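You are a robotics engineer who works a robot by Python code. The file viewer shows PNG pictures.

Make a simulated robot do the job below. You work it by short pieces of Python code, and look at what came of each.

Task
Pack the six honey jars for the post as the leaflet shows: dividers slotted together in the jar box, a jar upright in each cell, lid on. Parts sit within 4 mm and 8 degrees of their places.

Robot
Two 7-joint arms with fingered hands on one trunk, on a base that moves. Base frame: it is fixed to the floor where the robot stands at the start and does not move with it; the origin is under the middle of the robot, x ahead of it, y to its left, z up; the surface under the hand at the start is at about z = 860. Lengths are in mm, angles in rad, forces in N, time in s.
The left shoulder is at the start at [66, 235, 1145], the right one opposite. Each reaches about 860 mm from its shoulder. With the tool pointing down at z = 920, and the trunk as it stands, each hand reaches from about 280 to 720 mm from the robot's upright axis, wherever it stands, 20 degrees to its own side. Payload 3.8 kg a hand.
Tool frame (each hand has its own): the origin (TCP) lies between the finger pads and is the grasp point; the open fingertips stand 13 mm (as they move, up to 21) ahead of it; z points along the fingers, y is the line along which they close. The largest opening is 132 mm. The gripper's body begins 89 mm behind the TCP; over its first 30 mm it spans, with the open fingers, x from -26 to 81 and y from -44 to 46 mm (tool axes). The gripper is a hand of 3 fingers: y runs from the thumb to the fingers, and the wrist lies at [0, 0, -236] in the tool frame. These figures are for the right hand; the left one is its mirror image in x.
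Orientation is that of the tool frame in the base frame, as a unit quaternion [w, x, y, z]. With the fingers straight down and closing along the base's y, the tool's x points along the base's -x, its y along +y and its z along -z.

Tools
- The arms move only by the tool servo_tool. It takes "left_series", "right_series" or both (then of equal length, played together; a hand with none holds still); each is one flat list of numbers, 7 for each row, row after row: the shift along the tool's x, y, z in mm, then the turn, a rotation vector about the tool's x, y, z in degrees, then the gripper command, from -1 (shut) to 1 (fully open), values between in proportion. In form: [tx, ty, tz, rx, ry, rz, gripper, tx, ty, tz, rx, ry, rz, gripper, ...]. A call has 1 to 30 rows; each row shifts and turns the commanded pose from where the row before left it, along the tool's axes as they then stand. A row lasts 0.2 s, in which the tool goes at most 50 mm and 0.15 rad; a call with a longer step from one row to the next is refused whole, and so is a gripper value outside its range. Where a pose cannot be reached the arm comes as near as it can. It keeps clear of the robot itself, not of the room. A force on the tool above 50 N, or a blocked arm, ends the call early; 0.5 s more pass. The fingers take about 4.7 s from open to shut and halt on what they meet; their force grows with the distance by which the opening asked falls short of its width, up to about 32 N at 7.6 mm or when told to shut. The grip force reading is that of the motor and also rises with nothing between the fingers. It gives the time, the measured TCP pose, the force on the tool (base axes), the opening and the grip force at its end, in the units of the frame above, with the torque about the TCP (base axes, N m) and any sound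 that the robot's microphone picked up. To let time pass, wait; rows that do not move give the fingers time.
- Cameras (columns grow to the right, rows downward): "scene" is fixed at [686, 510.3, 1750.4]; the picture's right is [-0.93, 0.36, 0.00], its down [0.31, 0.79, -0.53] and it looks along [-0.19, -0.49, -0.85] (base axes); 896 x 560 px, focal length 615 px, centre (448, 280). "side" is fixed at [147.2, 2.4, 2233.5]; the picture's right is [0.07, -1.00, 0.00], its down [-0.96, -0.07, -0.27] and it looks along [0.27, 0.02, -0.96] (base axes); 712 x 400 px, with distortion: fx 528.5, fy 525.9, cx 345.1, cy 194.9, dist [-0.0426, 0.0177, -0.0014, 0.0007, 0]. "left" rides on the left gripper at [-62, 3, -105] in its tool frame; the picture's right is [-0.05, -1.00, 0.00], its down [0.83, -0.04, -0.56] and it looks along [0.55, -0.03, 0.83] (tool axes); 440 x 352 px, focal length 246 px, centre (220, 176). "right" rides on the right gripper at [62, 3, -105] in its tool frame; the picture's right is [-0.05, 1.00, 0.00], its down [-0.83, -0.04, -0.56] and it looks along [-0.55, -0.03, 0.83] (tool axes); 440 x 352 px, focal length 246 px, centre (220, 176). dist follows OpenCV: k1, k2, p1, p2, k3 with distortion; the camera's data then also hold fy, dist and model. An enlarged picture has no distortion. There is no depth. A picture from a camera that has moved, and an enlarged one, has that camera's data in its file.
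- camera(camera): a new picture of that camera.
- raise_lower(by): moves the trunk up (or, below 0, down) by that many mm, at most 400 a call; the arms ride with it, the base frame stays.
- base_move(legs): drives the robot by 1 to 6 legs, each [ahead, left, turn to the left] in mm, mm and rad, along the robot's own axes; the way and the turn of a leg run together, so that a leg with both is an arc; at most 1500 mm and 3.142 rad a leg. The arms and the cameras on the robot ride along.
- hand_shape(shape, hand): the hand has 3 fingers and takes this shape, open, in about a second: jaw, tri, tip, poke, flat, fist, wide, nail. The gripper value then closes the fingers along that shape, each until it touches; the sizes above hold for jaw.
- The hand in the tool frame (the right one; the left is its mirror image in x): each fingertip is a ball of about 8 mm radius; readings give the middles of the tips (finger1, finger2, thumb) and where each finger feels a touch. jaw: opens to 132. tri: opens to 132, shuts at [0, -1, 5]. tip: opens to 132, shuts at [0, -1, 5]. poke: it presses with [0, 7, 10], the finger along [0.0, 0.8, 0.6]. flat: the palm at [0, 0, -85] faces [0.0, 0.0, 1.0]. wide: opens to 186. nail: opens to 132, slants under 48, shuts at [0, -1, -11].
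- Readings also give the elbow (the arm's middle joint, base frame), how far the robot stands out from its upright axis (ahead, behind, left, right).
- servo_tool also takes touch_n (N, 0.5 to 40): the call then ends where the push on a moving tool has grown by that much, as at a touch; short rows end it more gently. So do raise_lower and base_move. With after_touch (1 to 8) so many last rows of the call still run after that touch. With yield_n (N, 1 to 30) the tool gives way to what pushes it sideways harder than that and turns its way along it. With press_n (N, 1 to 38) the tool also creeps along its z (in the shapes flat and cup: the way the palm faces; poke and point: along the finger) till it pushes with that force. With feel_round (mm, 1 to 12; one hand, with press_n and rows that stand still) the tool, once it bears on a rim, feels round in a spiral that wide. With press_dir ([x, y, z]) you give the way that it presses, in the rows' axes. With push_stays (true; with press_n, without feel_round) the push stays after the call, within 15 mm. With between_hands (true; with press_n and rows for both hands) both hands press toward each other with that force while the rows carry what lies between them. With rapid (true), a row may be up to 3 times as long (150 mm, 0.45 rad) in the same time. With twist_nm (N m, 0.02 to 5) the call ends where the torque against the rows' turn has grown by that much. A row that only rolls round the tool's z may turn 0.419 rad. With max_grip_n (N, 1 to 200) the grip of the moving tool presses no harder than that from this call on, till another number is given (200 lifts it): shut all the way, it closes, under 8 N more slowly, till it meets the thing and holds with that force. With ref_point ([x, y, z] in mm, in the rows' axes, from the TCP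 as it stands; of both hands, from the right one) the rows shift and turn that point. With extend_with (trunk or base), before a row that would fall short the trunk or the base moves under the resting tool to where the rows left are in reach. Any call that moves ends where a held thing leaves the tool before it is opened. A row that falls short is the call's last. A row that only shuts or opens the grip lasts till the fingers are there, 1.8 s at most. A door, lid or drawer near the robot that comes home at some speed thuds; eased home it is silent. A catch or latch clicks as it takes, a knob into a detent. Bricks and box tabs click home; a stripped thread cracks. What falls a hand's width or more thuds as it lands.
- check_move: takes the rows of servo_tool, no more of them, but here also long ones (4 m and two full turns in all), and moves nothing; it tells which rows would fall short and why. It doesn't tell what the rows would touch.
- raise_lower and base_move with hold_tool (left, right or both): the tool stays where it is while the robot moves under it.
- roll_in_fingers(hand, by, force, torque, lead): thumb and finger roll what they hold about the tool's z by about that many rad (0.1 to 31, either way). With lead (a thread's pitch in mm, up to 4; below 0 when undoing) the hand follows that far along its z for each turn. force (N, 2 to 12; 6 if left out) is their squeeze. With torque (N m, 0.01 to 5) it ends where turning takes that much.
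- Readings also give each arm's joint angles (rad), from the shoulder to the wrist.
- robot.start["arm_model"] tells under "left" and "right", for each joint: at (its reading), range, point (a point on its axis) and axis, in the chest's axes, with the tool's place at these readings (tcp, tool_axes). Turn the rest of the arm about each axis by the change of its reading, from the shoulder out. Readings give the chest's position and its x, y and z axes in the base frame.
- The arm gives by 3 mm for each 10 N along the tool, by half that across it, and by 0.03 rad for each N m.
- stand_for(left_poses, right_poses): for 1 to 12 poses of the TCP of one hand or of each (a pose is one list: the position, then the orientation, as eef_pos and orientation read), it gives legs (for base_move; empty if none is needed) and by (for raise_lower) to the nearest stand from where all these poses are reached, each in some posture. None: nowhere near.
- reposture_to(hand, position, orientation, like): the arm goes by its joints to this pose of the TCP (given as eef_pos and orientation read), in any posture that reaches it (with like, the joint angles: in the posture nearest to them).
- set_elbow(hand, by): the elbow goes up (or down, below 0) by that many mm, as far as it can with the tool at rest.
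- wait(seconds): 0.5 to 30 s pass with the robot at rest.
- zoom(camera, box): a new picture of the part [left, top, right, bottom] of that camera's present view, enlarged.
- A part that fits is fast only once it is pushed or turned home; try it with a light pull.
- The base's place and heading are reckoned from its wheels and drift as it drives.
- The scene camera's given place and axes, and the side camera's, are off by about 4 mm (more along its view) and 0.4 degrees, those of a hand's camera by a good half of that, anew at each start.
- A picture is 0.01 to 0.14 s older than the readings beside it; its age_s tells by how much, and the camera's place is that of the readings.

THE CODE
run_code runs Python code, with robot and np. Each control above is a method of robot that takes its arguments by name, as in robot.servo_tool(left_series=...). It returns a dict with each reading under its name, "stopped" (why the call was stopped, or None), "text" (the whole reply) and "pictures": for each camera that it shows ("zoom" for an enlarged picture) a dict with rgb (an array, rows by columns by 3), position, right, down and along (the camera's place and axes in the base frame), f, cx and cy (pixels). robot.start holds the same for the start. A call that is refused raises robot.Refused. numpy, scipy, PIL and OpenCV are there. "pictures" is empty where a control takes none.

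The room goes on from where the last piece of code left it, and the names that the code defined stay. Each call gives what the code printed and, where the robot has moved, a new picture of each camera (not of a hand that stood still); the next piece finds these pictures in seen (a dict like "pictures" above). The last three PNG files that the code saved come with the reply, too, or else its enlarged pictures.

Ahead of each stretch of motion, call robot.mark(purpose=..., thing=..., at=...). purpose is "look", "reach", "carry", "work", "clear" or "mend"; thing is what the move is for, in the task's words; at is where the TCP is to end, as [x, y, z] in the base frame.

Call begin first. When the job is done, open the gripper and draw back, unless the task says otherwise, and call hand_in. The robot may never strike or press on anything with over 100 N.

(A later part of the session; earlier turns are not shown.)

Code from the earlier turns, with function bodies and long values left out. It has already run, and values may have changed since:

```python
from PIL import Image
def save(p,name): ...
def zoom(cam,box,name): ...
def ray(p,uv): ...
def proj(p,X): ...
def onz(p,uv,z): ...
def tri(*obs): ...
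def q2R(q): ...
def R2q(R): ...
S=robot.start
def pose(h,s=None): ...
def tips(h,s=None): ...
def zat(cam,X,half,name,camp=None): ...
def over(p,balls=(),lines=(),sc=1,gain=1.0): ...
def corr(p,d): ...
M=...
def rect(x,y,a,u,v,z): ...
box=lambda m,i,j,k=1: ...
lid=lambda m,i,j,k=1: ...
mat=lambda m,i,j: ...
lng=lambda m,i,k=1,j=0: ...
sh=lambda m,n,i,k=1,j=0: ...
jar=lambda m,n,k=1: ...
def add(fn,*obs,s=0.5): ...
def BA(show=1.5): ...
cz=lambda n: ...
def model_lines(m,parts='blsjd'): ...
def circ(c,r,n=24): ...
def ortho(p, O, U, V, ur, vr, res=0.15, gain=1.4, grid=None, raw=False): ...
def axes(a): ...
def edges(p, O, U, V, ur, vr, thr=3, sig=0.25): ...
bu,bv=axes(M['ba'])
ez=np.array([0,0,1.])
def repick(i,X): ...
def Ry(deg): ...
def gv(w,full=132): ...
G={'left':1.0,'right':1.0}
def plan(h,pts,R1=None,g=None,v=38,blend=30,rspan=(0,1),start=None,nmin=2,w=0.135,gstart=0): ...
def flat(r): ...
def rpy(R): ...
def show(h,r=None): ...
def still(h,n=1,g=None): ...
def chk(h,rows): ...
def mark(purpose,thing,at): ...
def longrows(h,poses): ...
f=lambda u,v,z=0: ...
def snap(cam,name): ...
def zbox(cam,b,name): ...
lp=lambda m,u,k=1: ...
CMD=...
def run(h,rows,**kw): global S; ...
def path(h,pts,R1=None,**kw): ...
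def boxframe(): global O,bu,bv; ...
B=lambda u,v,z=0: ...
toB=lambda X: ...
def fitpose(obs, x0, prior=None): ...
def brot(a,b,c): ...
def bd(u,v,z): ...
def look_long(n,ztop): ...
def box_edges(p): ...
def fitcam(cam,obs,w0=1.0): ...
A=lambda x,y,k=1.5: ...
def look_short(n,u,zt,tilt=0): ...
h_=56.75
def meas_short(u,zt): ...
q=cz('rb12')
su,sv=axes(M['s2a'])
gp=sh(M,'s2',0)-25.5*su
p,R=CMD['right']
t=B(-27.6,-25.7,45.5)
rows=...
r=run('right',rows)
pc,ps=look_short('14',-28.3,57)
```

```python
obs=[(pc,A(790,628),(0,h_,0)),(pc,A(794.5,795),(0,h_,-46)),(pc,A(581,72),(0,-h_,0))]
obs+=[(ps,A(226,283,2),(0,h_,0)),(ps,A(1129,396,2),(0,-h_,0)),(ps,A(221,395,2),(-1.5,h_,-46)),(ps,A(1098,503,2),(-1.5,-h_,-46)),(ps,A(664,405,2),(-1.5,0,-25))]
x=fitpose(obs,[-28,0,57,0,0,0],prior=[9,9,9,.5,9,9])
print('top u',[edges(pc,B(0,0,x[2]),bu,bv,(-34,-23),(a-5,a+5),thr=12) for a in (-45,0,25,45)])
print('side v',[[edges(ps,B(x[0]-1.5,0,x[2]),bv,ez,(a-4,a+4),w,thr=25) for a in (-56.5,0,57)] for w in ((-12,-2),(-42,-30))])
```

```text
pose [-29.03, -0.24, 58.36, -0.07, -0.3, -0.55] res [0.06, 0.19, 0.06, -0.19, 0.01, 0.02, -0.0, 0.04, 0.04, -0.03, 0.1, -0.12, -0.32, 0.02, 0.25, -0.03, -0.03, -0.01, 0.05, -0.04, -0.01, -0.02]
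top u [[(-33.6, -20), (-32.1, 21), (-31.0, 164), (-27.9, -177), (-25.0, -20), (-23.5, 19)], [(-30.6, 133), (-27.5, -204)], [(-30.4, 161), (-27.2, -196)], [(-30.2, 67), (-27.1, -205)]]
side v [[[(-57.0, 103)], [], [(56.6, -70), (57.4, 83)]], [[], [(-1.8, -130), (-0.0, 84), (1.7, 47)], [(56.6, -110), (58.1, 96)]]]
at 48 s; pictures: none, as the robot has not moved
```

```python
p,R=CMD['right'];R1=brot(0,0.2,0.5)@R
mark('work','second short divider',B(-28.3,-25.7,-16))
p1=p+bd(0.9,0.9,-66)
rows=path('right',[p+bd(0.9,0.9,-3),p1],R1,v=2.6,blend=2,rspan=(0,0.1))
print(len(rows));r=run('right',rows,touch_n=2.5)
CMD['right']=(np.r_[p1[:2],pose('right')[0][2]],R1)
pc,ps=look_short('15',-28,-3);meas_short(-28.3,-3.5)
print([edges(ps,B(0,0,-3.5),bu,bv,(-34,-23),(a-2,a+2),thr=12) for a in (-54,15,30,45)])
```

```text
28
cmd reset; wanted [517.8 -63.9 905.3]
t 53.9 right [517.3 -64.1 910.4] yaw,ry,rx [87.81, 3.73, 0.07] F [-1.1, 0.7, 0.9] T [0.01, 0.01, -0.01] w 0.0 gf 17.7 stop stopped in row 28 (right hand): the force on the tool changed by as much as was asked; the commanded pose now lies on the row's line, as far along as the tool got
   tips [[12.1, 6.1, 5.3], [-12.3, 7.3, 4.2], [-0.5, -7.3, 3.6]] j [1.707, 0.712, -1.138, 1.482, 1.552, -1.679, -1.977] {'right_touch': [[11.6, 1.7, 4.1], [-10.5, 1.8, 4.7], [0.0, -1.0, 4.2]], "right joints allow a turn about the tool's z of": [5.061, -0.873], 'stopped in row 28 (right hand)': "the force on the tool changed by as much as was asked; the commanded pose now lies on the row's line, as far along as the tool got"}
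tcp [-27.2 -25.  -15.4] cmd [-26.7 -24.8 -15.4]
top u [[(-31.0, -47), (-28.5, 192), (-25.3, -229), (-23.7, 44)], [(-28.6, 107), (-25.4, -192)], [(-28.6, 177), (-25.5, -219)]]
side v [[[(-60.1, 71), (-56.4, -65), (-55.6, 26)], [(-1.0, 173), (2.3, -75)], [(59.1, 101)]], [[(-58.7, 85), (-57.0, -93)], [(-1.5, 236), (1.9, -109)], [(59.7, 95)]]]
long v [[(-1.1, 236), (2.7, -79)], [(-0.7, 33), (3.1, -66)], []] [[(-1.1, 257), (2.1, -33)], [(-0.7, 257), (2.4, -39)], [(-0.3, 258), (2.8, -55)]]
[[(-28.4, 117), (-25.3, -44)], [(-28.6, 126), (-25.5, -148)], [(-28.6, 134), (-25.5, -238)], [(-32.3, 44), (-28.7, 137), (-25.5, -245)]]
at 54 s; pictures: scene, right, side, a.png, b.png, c.png
```

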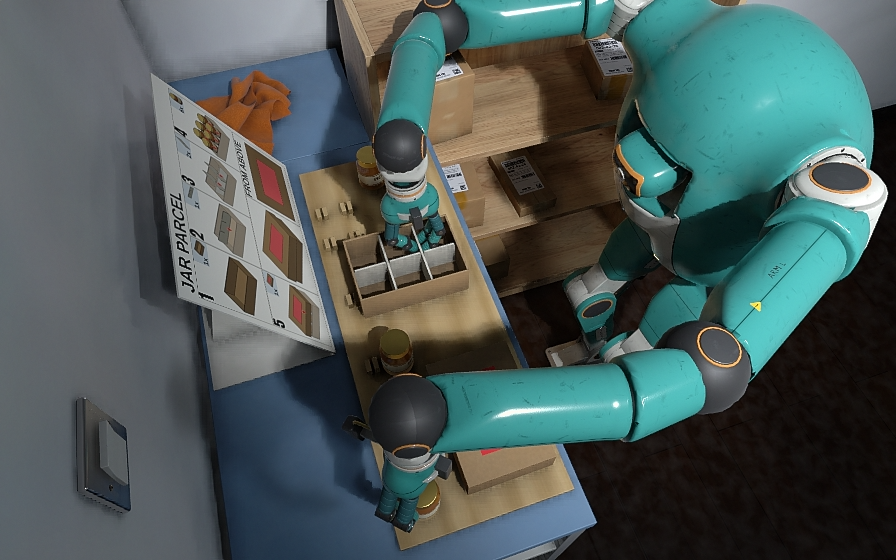

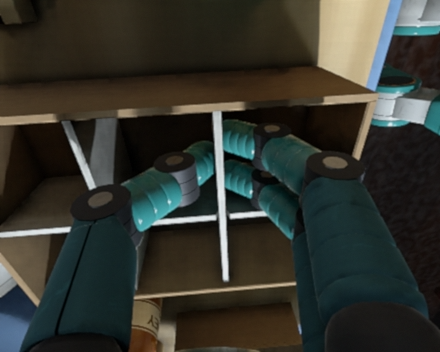

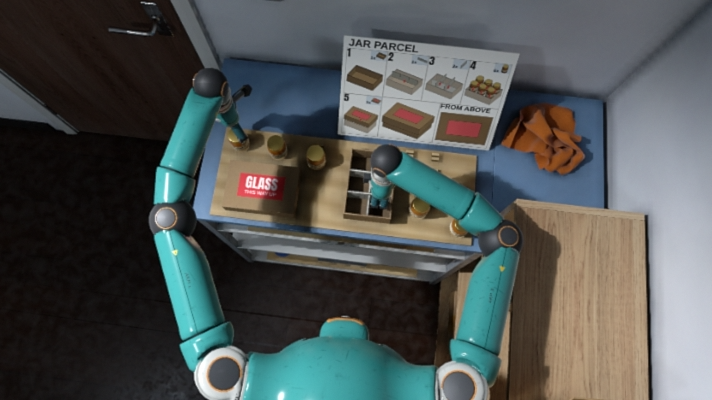

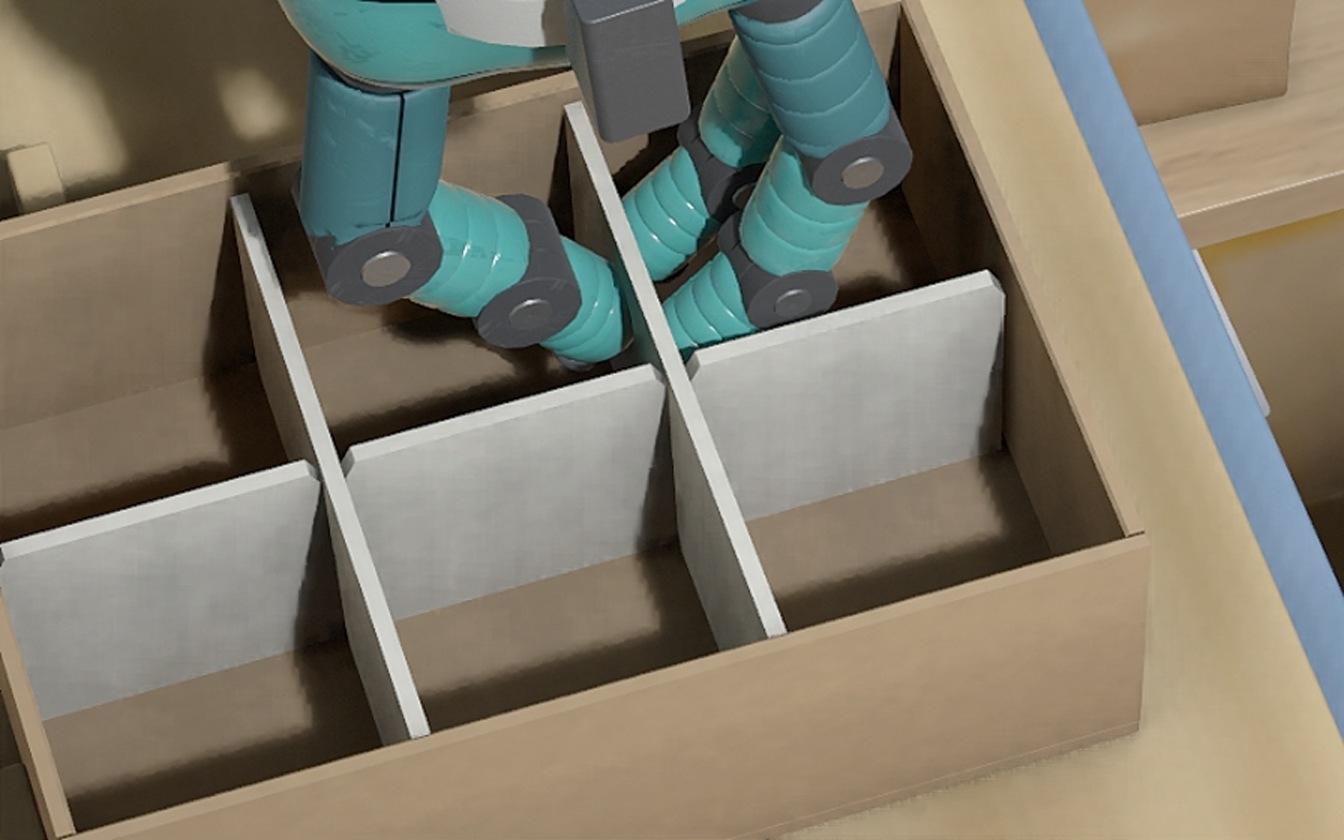

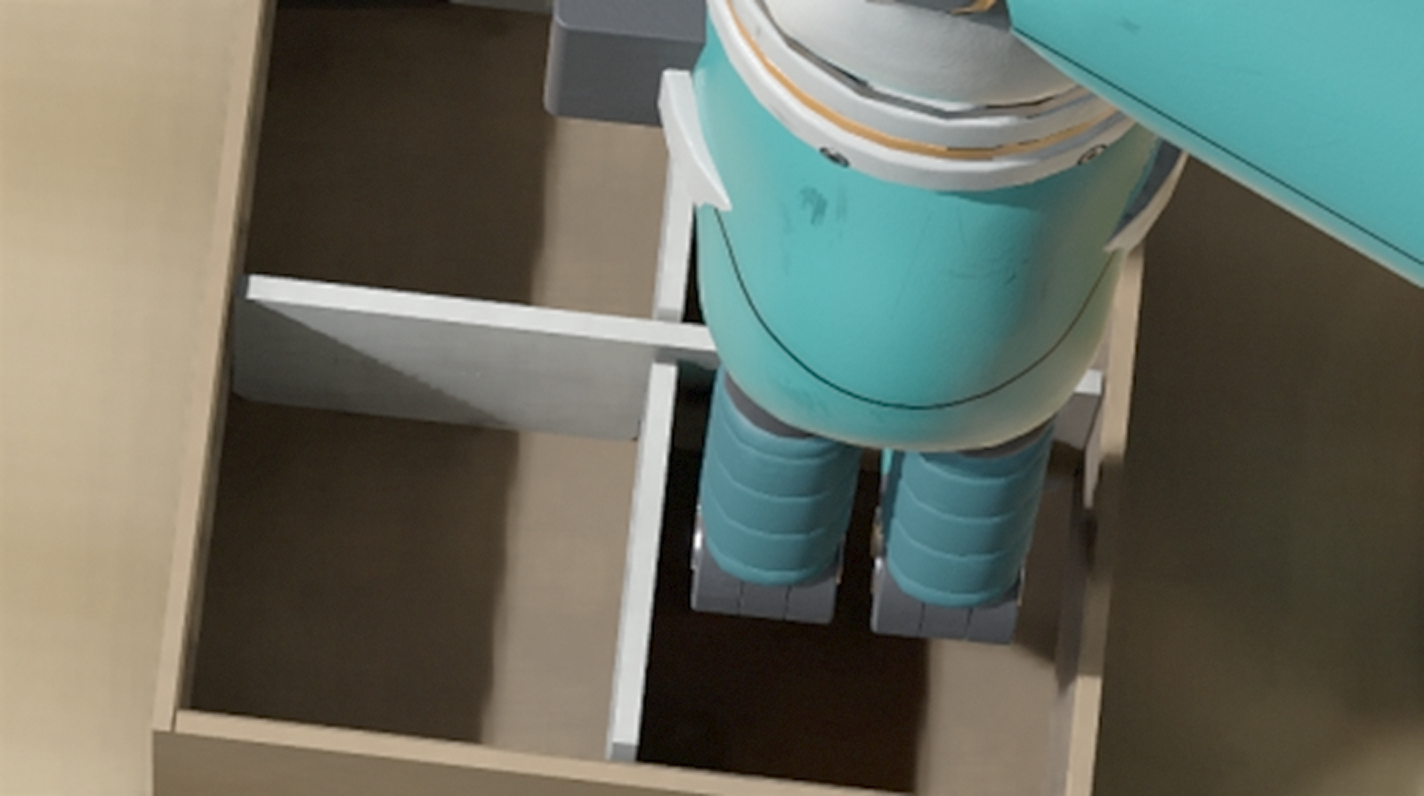

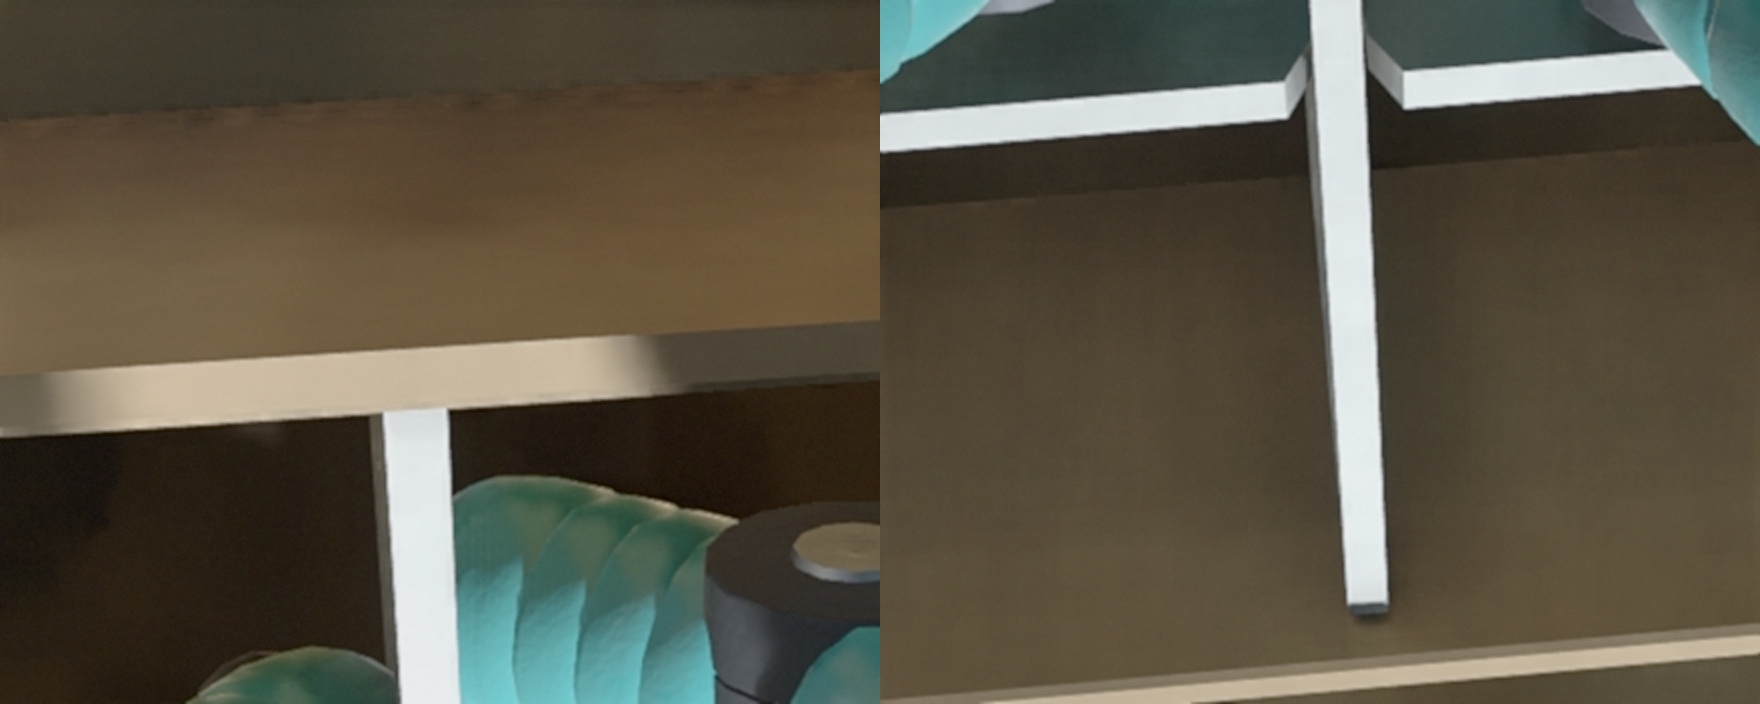

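```python
mark('clear','second short divider',[518,-64,970])
r=run('right',still('right',1,gv(14)))
YAW={'right':42.3,'left':-47.7}
def jar_tcp(h,c,z): 
    q=np.array([c[0],c[1],z],float);return q-1.0*Ry(YAW[h])[:,1]
gp=jar_tcp('right',jar(M,'R1'),938)
mark('reach','honey jar',gp)
p,R=CMD['right']
rows=path('right',[[p[0],p[1],985],[gp[0],gp[1],985],gp],Ry(42.3),g=gv(62),v=22,blend=[(35,45),(45,28)],rspan=(0.2,0.8))
print(len(rows));r=run('right',rows)
print(pose('right')[1].T@(jar(M,'R1')-pose('right')[0]),r['right_elbow'])
def cells(n):
    zat('scene',B(0,0,0),52,'c'+n);zat('side',B(0,0,0),38,'s'+n);pc,ps=cz('c'+n),cz('s'+n)
    box_edges(pc);box_edges(ps)
    Image.fromarray(np.hstack([ortho(q,B(0,0,-2),-bv,bu,(-70,70),(-100,100),res=0.2) for q in [ps,pc]])).save('a.png')
    return pc,ps
pc,ps=cells('16')
snap('right','r16');Image.fromarray(over(cz('r16'),[(t,8) for t in tips('right')],circ(jar(M,'R1'),22)+circ(jar(M,'R1')-12*ez,22),sc=2,gain=1.4)).save('b.png')
```

```text
t 55.1 right [517.5 -64.1 909.9] yaw,ry,rx [87.81, 3.73, 0.07] F [0.6, -0.1, 0.4] T [0.03, -0.02, 0.01] w 13.6 gf 0.0 stop None
   tips [[11.1, 15.1, 5.1], [-12.2, 15.8, 5.4], [0.1, -15.7, 3.9]] j [1.707, 0.71, -1.138, 1.482, 1.552, -1.679, -1.977] {'left_mean force': [0.04, -0.05, 0.26], 'right_mean force': [-0.21, 0.27, 0.86], "right joints allow a turn about the tool's z of": [5.061, -0.873]}
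12
t 57.8 right [ 496.9 -174.2  936.5] yaw,ry,rx [42.35, 0.15, 0.07] F [0.8, 0.0, -0.3] T [0.01, 0.01, 0.02] w 61.5 gf 0.0 stop None
   tips [[12.7, 39.8, 5.1], [-12.0, 38.4, 4.3], [-0.6, -39.5, 3.8]] j [1.621, 1.052, -1.058, 1.775, 1.585, -1.679, -1.232] {"right joints allow a turn about the tool's z of": [4.189, -1.745]}
[-0.9  2.  -2.8] [330.5, -421.1, 1140.4]
  end -1 [[(-88.4, -42), (-86.0, -46), (-85.1, -123)], [(-88.5, 8), (-86.1, -54), (-85.2, -113)]]
  side -1 [[(-64.1, -12), (-60.2, 34), (-57.7, 33), (-56.6, -60)], [(-63.0, -28), (-60.9, -10), (-60.1, 146), (-59.3, -13), (-57.6, 21), (-56.5, -57)]]
  end 1 [[(88.3, 60), (91.4, -98)], [(88.2, 42), (91.3, -120), (92.8, -51)]]
  side 1 [[(58.4, 184), (59.2, -12), (60.9, -21)], [(58.5, 162), (59.3, -10), (61.1, -25)]]
  end -1 [[(-88.6, 85), (-85.7, -75)], [(-88.7, 89), (-87.7, -8), (-85.7, -123)]]
  side -1 [[(-60.0, 133), (-59.0, -12), (-57.6, 20), (-56.7, -50), (-53.7, -16)], [(-60.0, 112), (-58.9, -12), (-57.6, 13), (-56.7, -45), (-54.8, -20)]]
  end 1 [[(88.2, 63), (91.5, 11)], [(88.1, 62), (91.5, 12)]]
  side 1 [[(56.6, 30), (58.6, 101), (61.3, -22)], [(56.7, 13), (58.5, 90)]]
at 58 s; pictures: scene, right, side, a.png, b.png
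```

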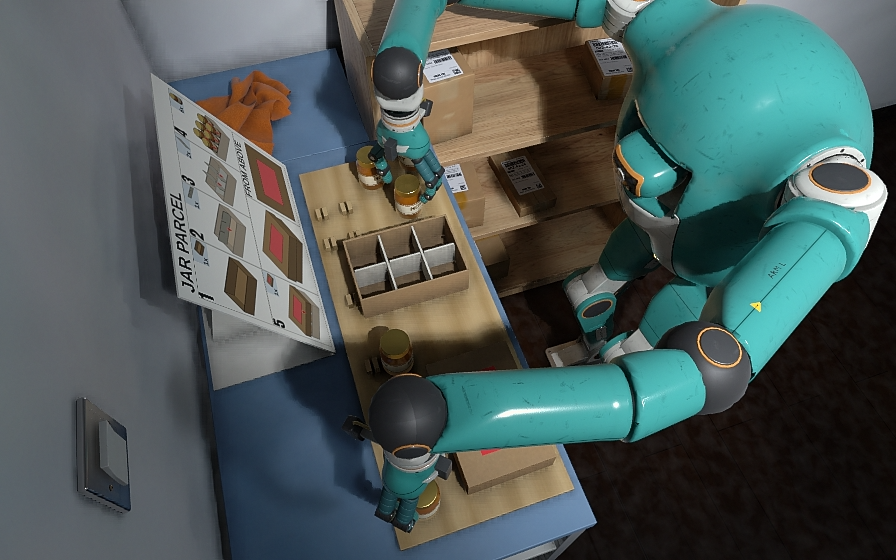

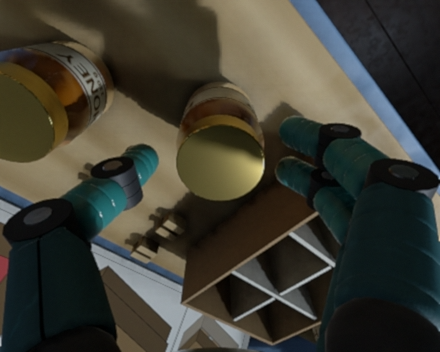

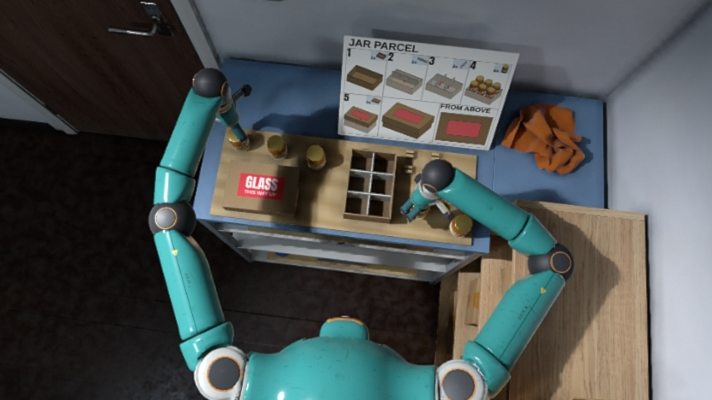

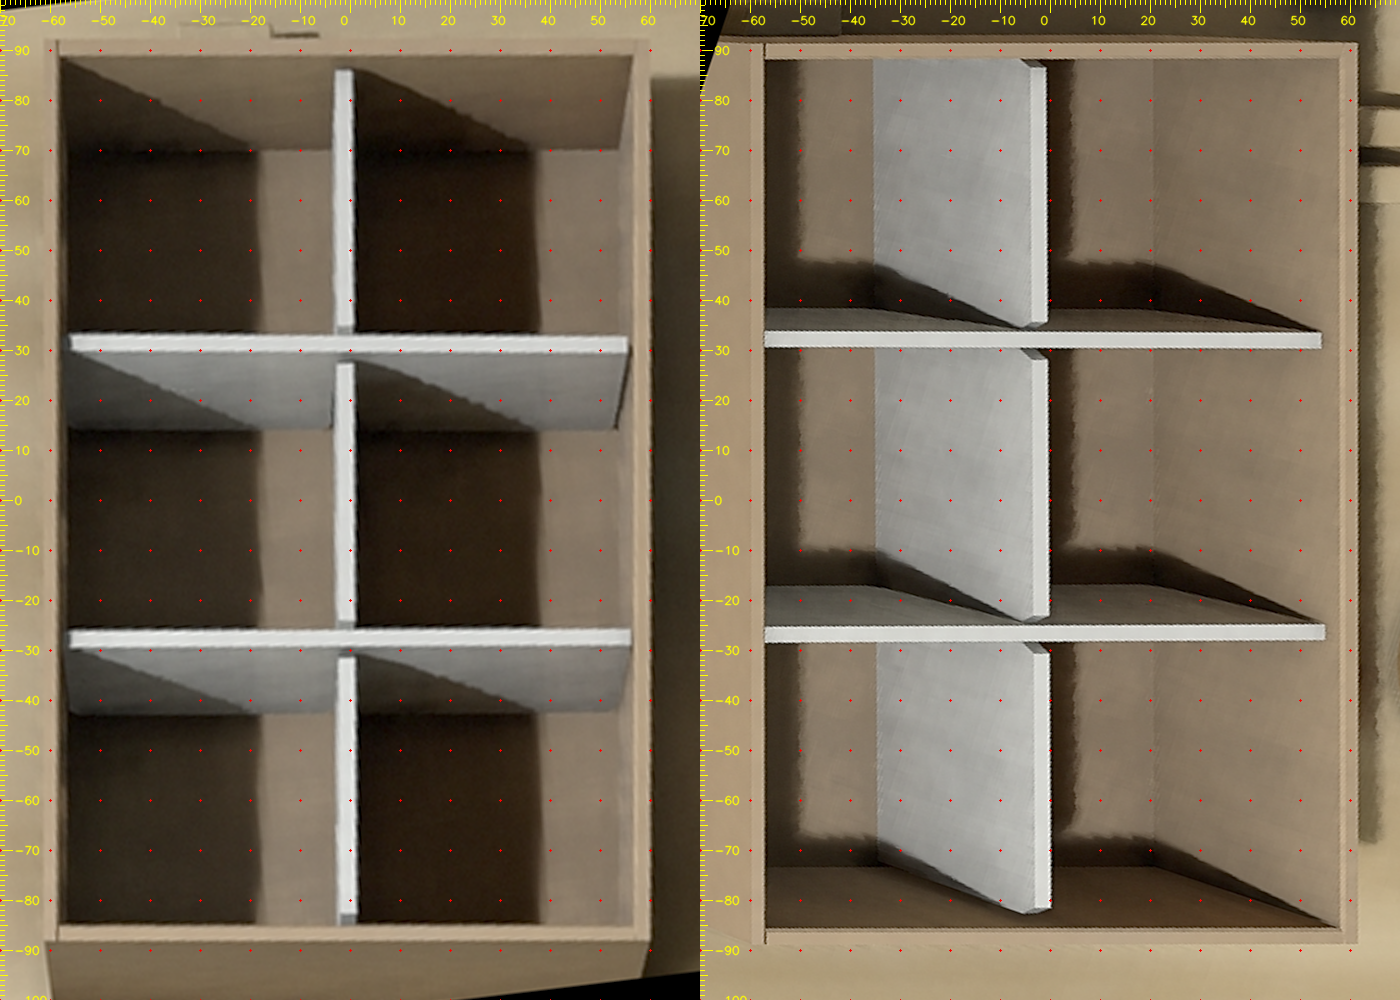

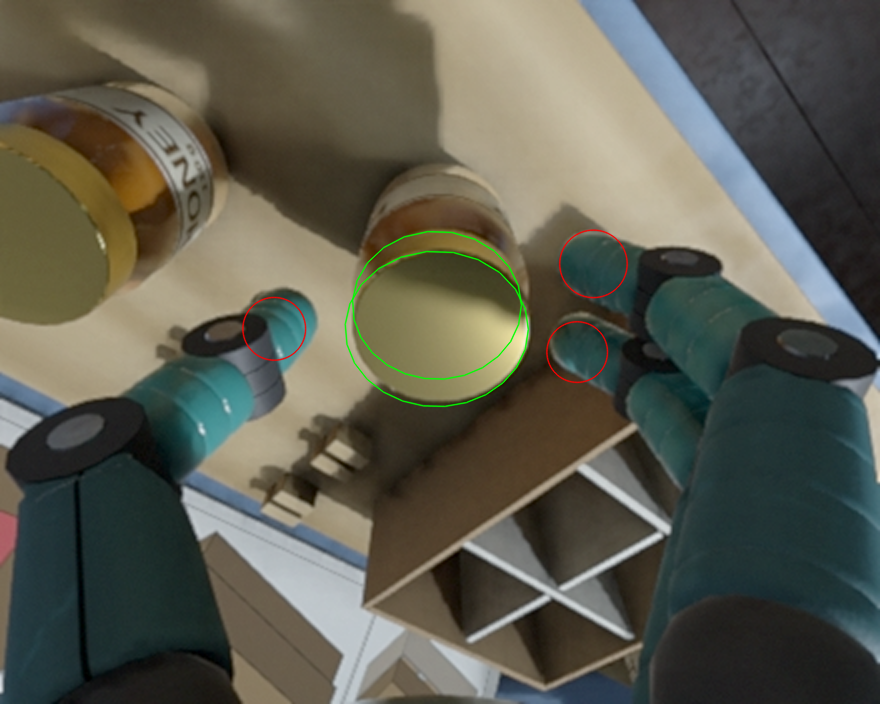

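```python
CU=[60.7,2.4,-57.2];CV={'right':-28.6,'left':30.4}
r=run('right',[[-0.5,1.5,-1,0,0,0,-1],[0,0,0,0,0,0,-1]],max_grip_n=20)
assert len(r.get('right_touch',[]))>=3 and 34<r['right_grip_width']<46
def carry_jar(h,u,zc=1027):
    p,R=CMD[h];t=jar_tcp(h,B(u,CV[h]),1003)
    mark('carry','honey jar',[t[0],t[1],942])
    return run(h,path(h,[[p[0],p[1],zc],[t[0],t[1],zc],t],Ry(YAW[h]),v=30,blend=[(25,35),(35,20)]))
r=carry_jar('right',CU[0],1022)
def look_jar(h,n,u):
    p,R=pose(h);c=p+R[:,1]*1.0+1.5*ez
    zat('scene',c-45*ez,36,'c'+n);zat('side',c-45*ez,20,'s'+n);snap(h,'h'+n);zbox(h,[130,50,310,194],'hz'+n)
    v=CV[h];t=B(u,v);L=[]
    for dz,rr in ((-62,25.2),(0,21.7)): L+=circ([t[0],t[1],c[2]+dz],rr,36)
    a=over(cz('c'+n),[],L,gain=1.4)[:,200:700];b=over(cz('s'+n),[],L,sc=560/398,gain=1.4)[:560,220:780];d=over(cz('hz'+n),[],L,sc=560/352,gain=1.5)[:560]
    Image.fromarray(np.hstack([a,b,d])).save('a.png');print('jar',toB(c),'want',u,v)
look_jar('right','17',CU[0])
```

```text
t 58.7 right [ 496.5 -173.1  936.3] yaw,ry,rx [42.35, 0.15, 0.07] F [0.3, 0.0, -0.4] T [0.01, -0.02, 0.01] w 42.1 gf 0.1 stop None
   tips [[12.2, 30.0, 4.8], [-12.3, 29.3, 6.6], [-0.2, -29.5, 3.6]] j [1.625, 1.049, -1.056, 1.773, 1.585, -1.681, -1.23] {"right joints allow a turn about the tool's z of": [4.189, -1.745]}
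Traceback (most recent call last):
  File "code40", line 4, in <module>
    assert len(r.get('right_touch',[]))>=3 and 34<r['right_grip_width']<46
           ^^^^^^^^^^^^^^^^^^^^^^^^^^^^^^^^^^^^^^^^^^^^^^^^^^^^^^^^^^^^^^^
AssertionError
at 59 s; pictures: scene, right, side
```

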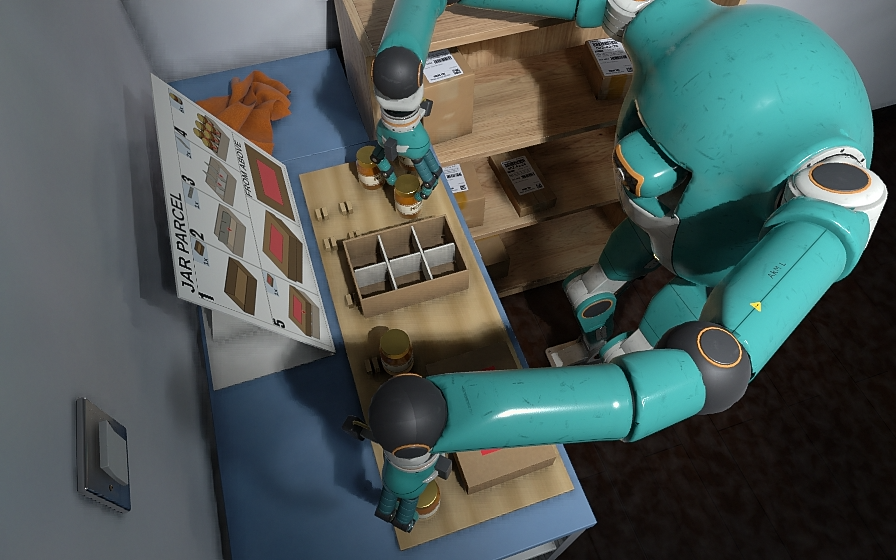

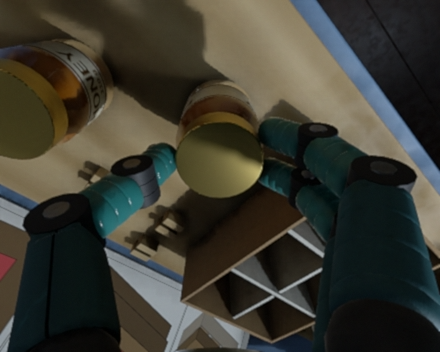

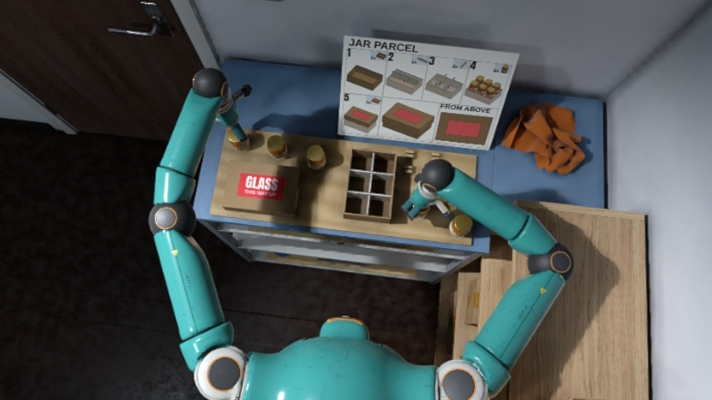

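```python
def carry_jar(h,u,zc=1027):
    p,R=CMD[h];t=jar_tcp(h,B(u,CV[h]),1003)
    mark('carry','honey jar',[t[0],t[1],942])
    return run(h,path(h,[[p[0],p[1],zc],[t[0],t[1],zc],t],Ry(YAW[h]),v=30,blend=[(25,35),(35,20)]))
def look_jar(h,n,u):
    p,R=pose(h);c=p+R[:,1]*1.0+2*ez
    zat('scene',c-45*ez,36,'c'+n);zat('side',c-45*ez,20,'s'+n);snap(h,'h'+n);zbox(h,[130,50,310,194],'hz'+n)
    v=CV[h];t=B(u,v);L=[]
    for dz,rr in ((-64,25.2),(0,21.7)): L+=circ([t[0],t[1],c[2]+dz],rr,36)
    a=over(cz('c'+n),[],L,gain=1.4)[:,200:700];b=over(cz('s'+n),[],L,sc=560/398,gain=1.4)[:560,220:780];d=over(cz('hz'+n),[],L,sc=560/352,gain=1.5)[:560]
    Image.fromarray(np.hstack([a,b,d])).save('a.png');print('jar',toB(c),'want',u,v)
r=run('right',still('right',1,-1))
assert len(r.get('right_touch',[]))>=3 and 34<r['right_grip_width']<46 and r['right_gripper_force']>12
r=carry_jar('right',CU[0],1022)
look_jar('right','17',CU[0])
```

```text
t 59.5 right [ 496.5 -173.2  936.1] yaw,ry,rx [42.35, 0.15, 0.07] F [0.0, 0.4, -0.1] T [-0.06, -0.01, 0.0] w 35.5 gf 18.4 stop None
   tips [[12.2, 26.0, 5.8], [-12.0, 26.1, 4.2], [0.4, -27.6, 4.0]] j [1.625, 1.049, -1.056, 1.773, 1.585, -1.681, -1.23] {'left_mean force': [-0.15, 0.38, 0.0], 'right_mean force': [0.21, -0.06, 0.34], 'right_touch': [[9.3, 21.3, 4.7], [-9.1, 20.9, 4.3], [1.2, -21.2, 3.7]], "right joints allow a turn about the tool's z of": [4.189, -1.745]}
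t 62.0 right [ 605.2  -73.5 1002.1] yaw,ry,rx [42.35, 0.15, 0.07] F [0.0, -0.3, -1.4] T [-0.01, 0.0, 0.0] w 35.1 gf 20.1 stop None
   tips [[12.2, 26.0, 5.8], [-12.0, 26.1, 4.2], [0.2, -25.4, 4.4]] j [1.932, 0.609, -1.166, 1.007, 1.588, -1.745, -1.489] {'right_touch': [[9.4, 20.6, 5.9], [-9.5, 20.5, 5.7], [1.1, -20.8, 4.2]], "right joints allow a turn about the tool's z of": [4.363, -1.396]}
jar [ 60.3 -29.6  78.3] want 60.7 -28.6
at 62 s; pictures: scene, right, side, a.png
```

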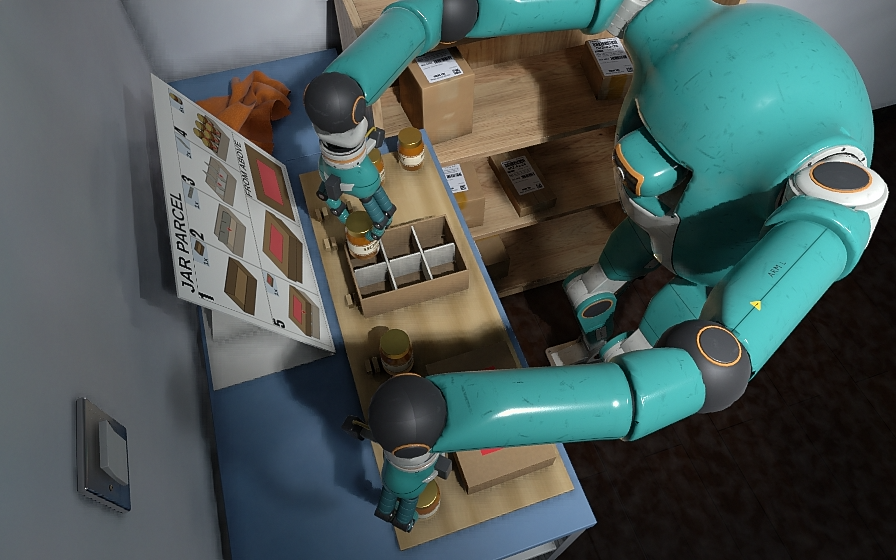

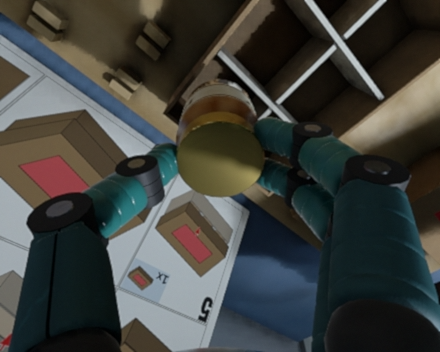

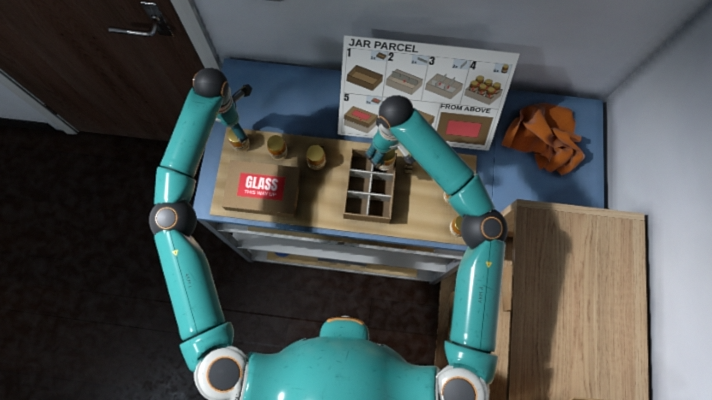

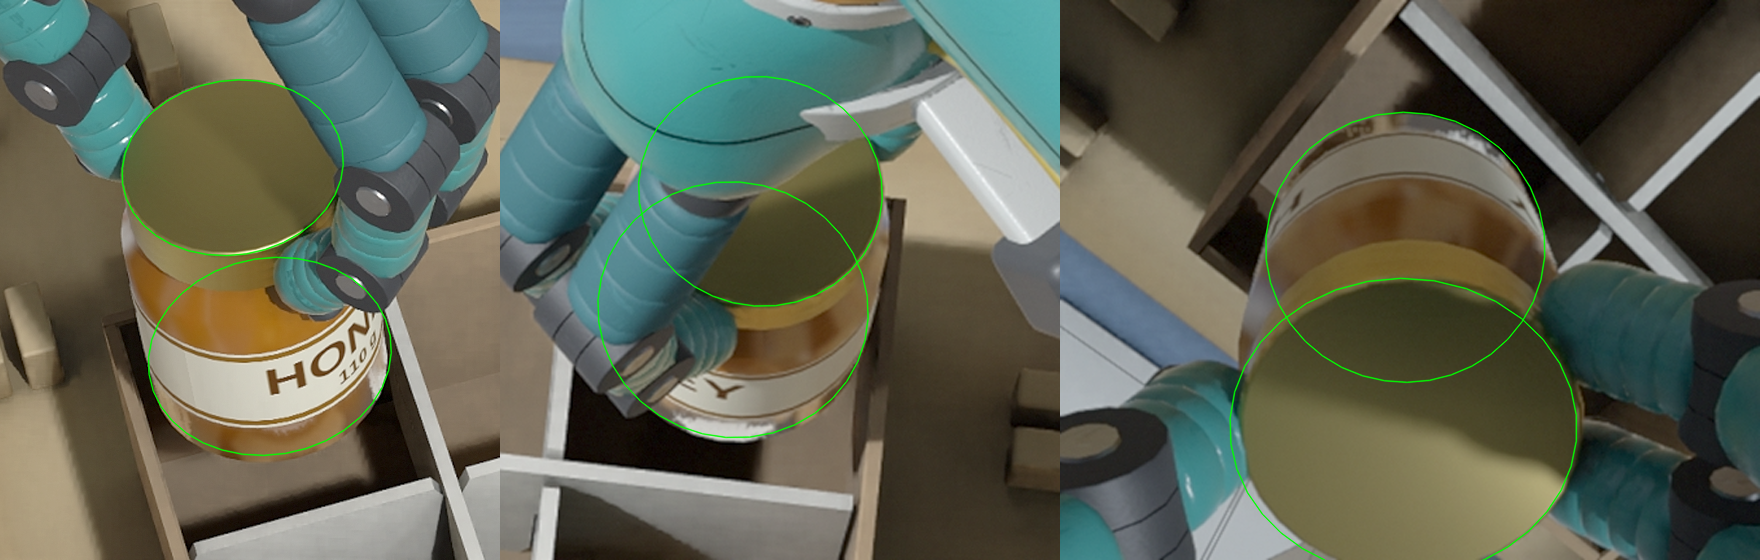

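```python
def lower_jar(h,du=0,dv=0):
    p,R=CMD[h];p1=p+bd(du,dv,0);p1[2]=947
    n=11;rows=[]
    d=R.T@(p1-p)
    wts=np.array([3,5,5,5,5,5,5,5,5,5,4.5,3.5]);wts/=wts.sum()
    for i,w_ in enumerate(wts):
        lat=R.T@bd(du,dv,0)*(0.5 if i<2 else 0);rows.append(np.r_[lat+R.T@(ez*(p1[2]-p[2])*w_),0,0,0,G[h]])
    for k in range(8): rows.append(np.r_[R.T@(-ez*(2 if k<1 else 1.3)),0,0,0,G[h]])
    r=run(h,rows,touch_n=3)
    if r['stopped']: CMD[h]=(np.r_[p1[:2],pose(h)[0][2]+0.3],R)
    return r
r=lower_jar('right',0.4,0.4)
look_jar('right','18',CU[0])
```

```text
cmd reset; wanted [606.  -72.2 935.9]
t 66.0 right [607.6 -72.7 940.9] yaw,ry,rx [42.35, 0.15, 0.07] F [0.3, -0.1, -1.7] T [0.02, 0.03, 0.01] w 35.3 gf 20.2 stop stopped in row 18 (right hand): the force on the tool changed by as much as was asked; the commanded pose now lies on the row's line, as far along as the tool got
   tips [[11.5, 24.7, 5.4], [-12.4, 25.1, 4.9], [-0.1, -26.8, 4.5]] j [1.854, 0.607, -1.211, 1.054, 1.562, -1.644, -1.47] {'right_touch': [[9.1, 21.4, 5.4], [-8.7, 21.3, 6.0], [1.2, -21.0, 4.0]], "right joints allow a turn about the tool's z of": [4.363, -1.396], 'stopped in row 18 (right hand)': "the force on the tool changed by as much as was asked; the commanded pose now lies on the row's line, as far along as the tool got"}
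jar [ 62.7 -28.7  17.1] want 60.7 -28.6
at 66 s; pictures: scene, right, side, a.png
```

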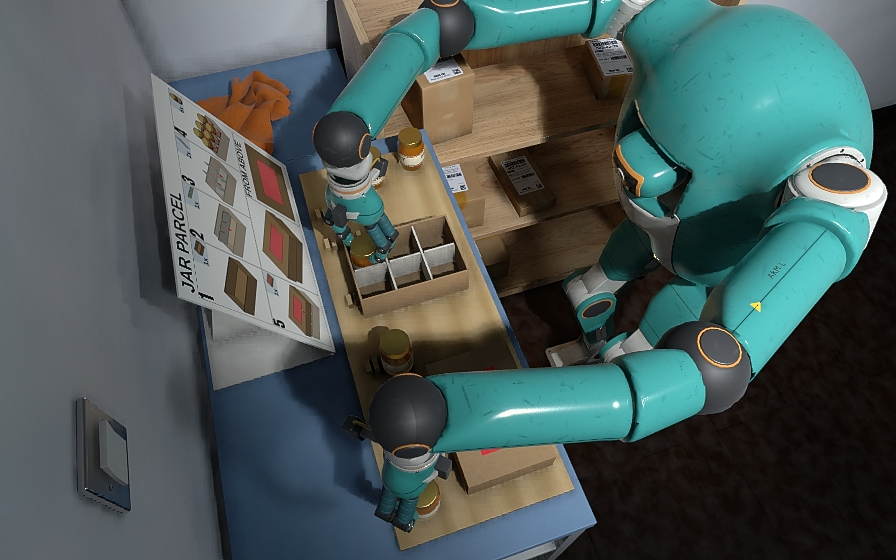

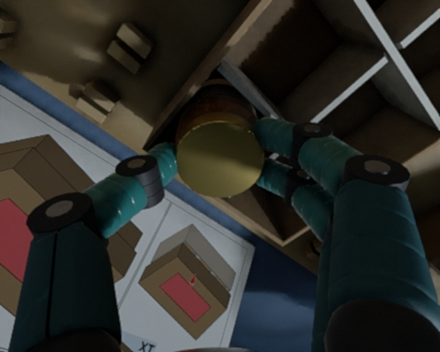

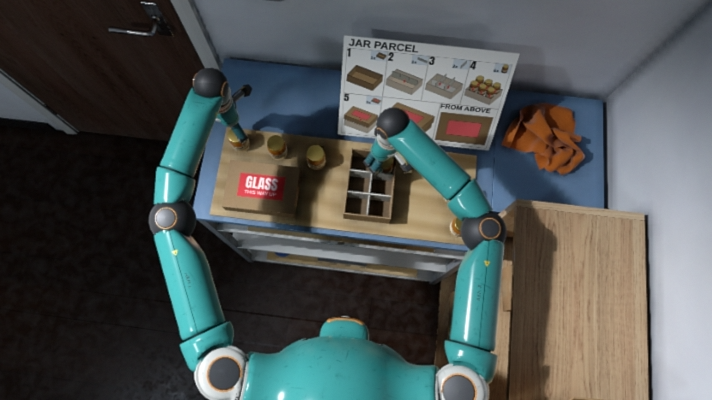

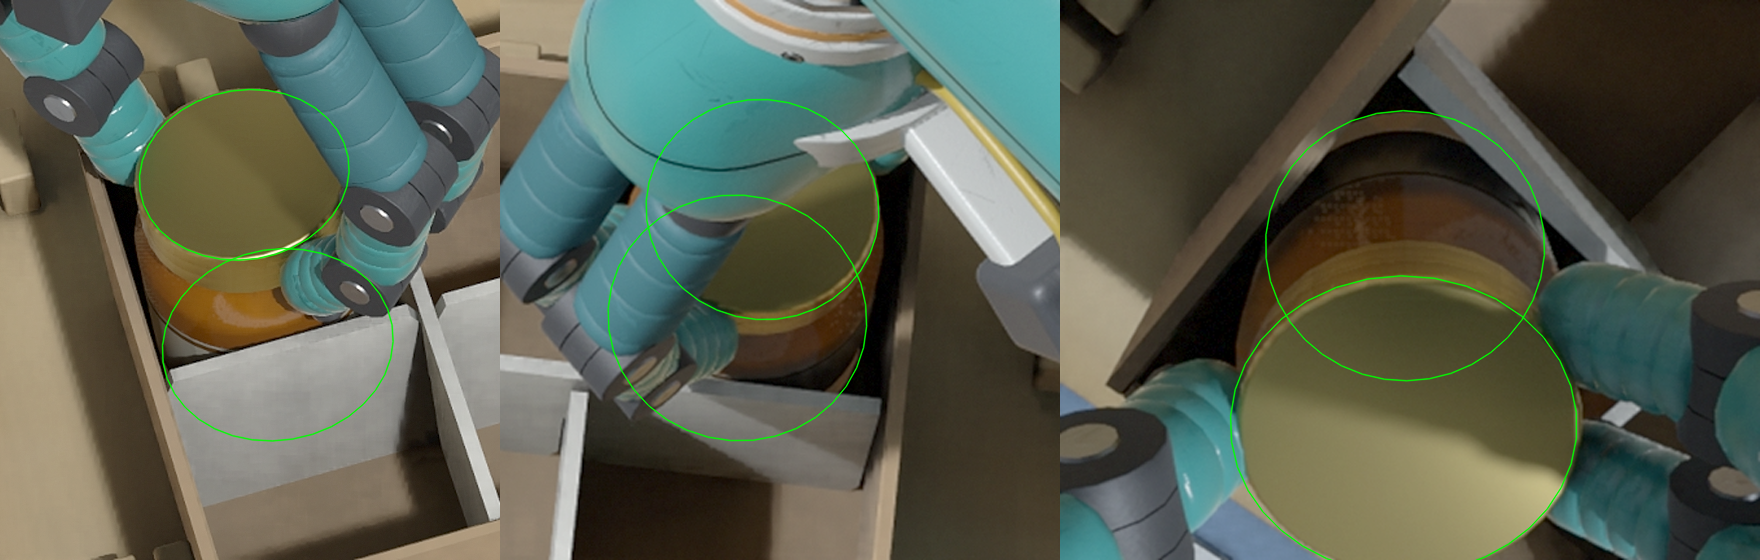

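```python
def release(h,w=48):
    p=CMD[h][0];mark('clear','honey jar',[p[0],p[1],980]);return run(h,still(h,1,gv(w)))
def fetch(h,n,zc=985):
    gp=jar_tcp(h,jar(M,n),937.8);mark('reach','honey jar',gp);p,R=CMD[h]
    r=run(h,path(h,[[p[0],p[1],zc],[gp[0],gp[1],zc],gp],Ry(YAW[h]),g=gv(60),v=30,blend=[(25,45),(45,26)],gstart=0.06))
    e=pose(h)[1].T@(jar(M,n)-pose(h)[0]);print('jar in tool',e,r[h+'_elbow'])
    assert not r['stopped'] and np.linalg.norm(e-[0,1,-2])<4
def grip(h):
    r=run(h,still(h,1,-1),max_grip_n=20)
    assert len(r.get(h+'_touch',[]))>=3 and 32<r[h+'_grip_width']<46 and r[h+'_gripper_force']>12
release('right');fetch('right','R2');grip('right');r=carry_jar('right',CU[1]);look_jar('right','19',CU[1])
```

```text
t 67.0 right [607.6 -72.8 940.9] yaw,ry,rx [42.35, 0.15, 0.07] F [-0.1, 0.5, 0.0] T [-0.03, -0.02, 0.0] w 47.5 gf 0.1 stop None
   tips [[12.4, 32.7, 5.6], [-11.8, 31.7, 5.0], [-0.1, -32.8, 4.5]] j [1.854, 0.607, -1.211, 1.054, 1.562, -1.644, -1.468] {'left_mean force': [0.09, -0.39, 0.07], 'right_mean force': [0.11, -0.3, -0.2], "right joints allow a turn about the tool's z of": [4.363, -1.396]}
t 69.5 right [ 539.1 -262.5  937.4] yaw,ry,rx [42.35, 0.15, 0.07] F [0.6, -1.2, -0.4] T [0.01, -0.02, 0.01] w 59.0 gf 0.0 stop None
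   tips [[11.9, 37.2, 4.8], [-11.6, 37.3, 5.0], [-0.2, -39.0, 3.5]] j [1.616, 1.176, -1.101, 1.588, 1.609, -1.632, -1.534] {"right joints allow a turn about the tool's z of": [4.538, -1.396]}
jar in tool [-0.3  1.1 -1.9] [305.2, -449.3, 1152.4]
t 71.1 right [ 539.  -262.5  937.1] yaw,ry,rx [42.35, 0.15, 0.07] F [-0.5, 0.1, -0.5] T [0.03, 0.05, 0.01] w 36.7 gf 20.0 stop None
   tips [[11.2, 25.9, 5.4], [-12.1, 25.5, 5.2], [0.5, -26.2, 3.4]] j [1.616, 1.176, -1.101, 1.588, 1.609, -1.632, -1.532] {'left_mean force': [0.05, -0.26, -0.14], 'right_mean force': [-0.16, 0.04, 0.11], 'right_touch': [[8.8, 21.9, 5.2], [-10.4, 20.5, 4.8], [0.7, -19.8, 4.1]], "right joints allow a turn about the tool's z of": [4.538, -1.396]}
t 73.9 right [ 547.8  -69.7 1002.9] yaw,ry,rx [42.35, 0.0, -0.0] F [-0.5, 0.4, -2.7] T [-0.02, -0.01, 0.0] w 36.6 gf 20.7 stop None
   tips [[11.2, 25.9, 5.4], [-12.1, 25.5, 5.2], [0.5, -26.2, 3.4]] j [1.894, 0.737, -1.136, 1.37, 1.637, -1.754, -1.253] {'right_touch': [[9.6, 22.0, 4.5], [-9.9, 21.1, 5.5], [-0.1, -19.4, 3.8]], "right joints allow a turn about the tool's z of": [4.189, -1.745]}
jar [  2.8 -28.5  79.1] want 2.4 -28.6
at 74 s; pictures: scene, right, side, a.png
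```

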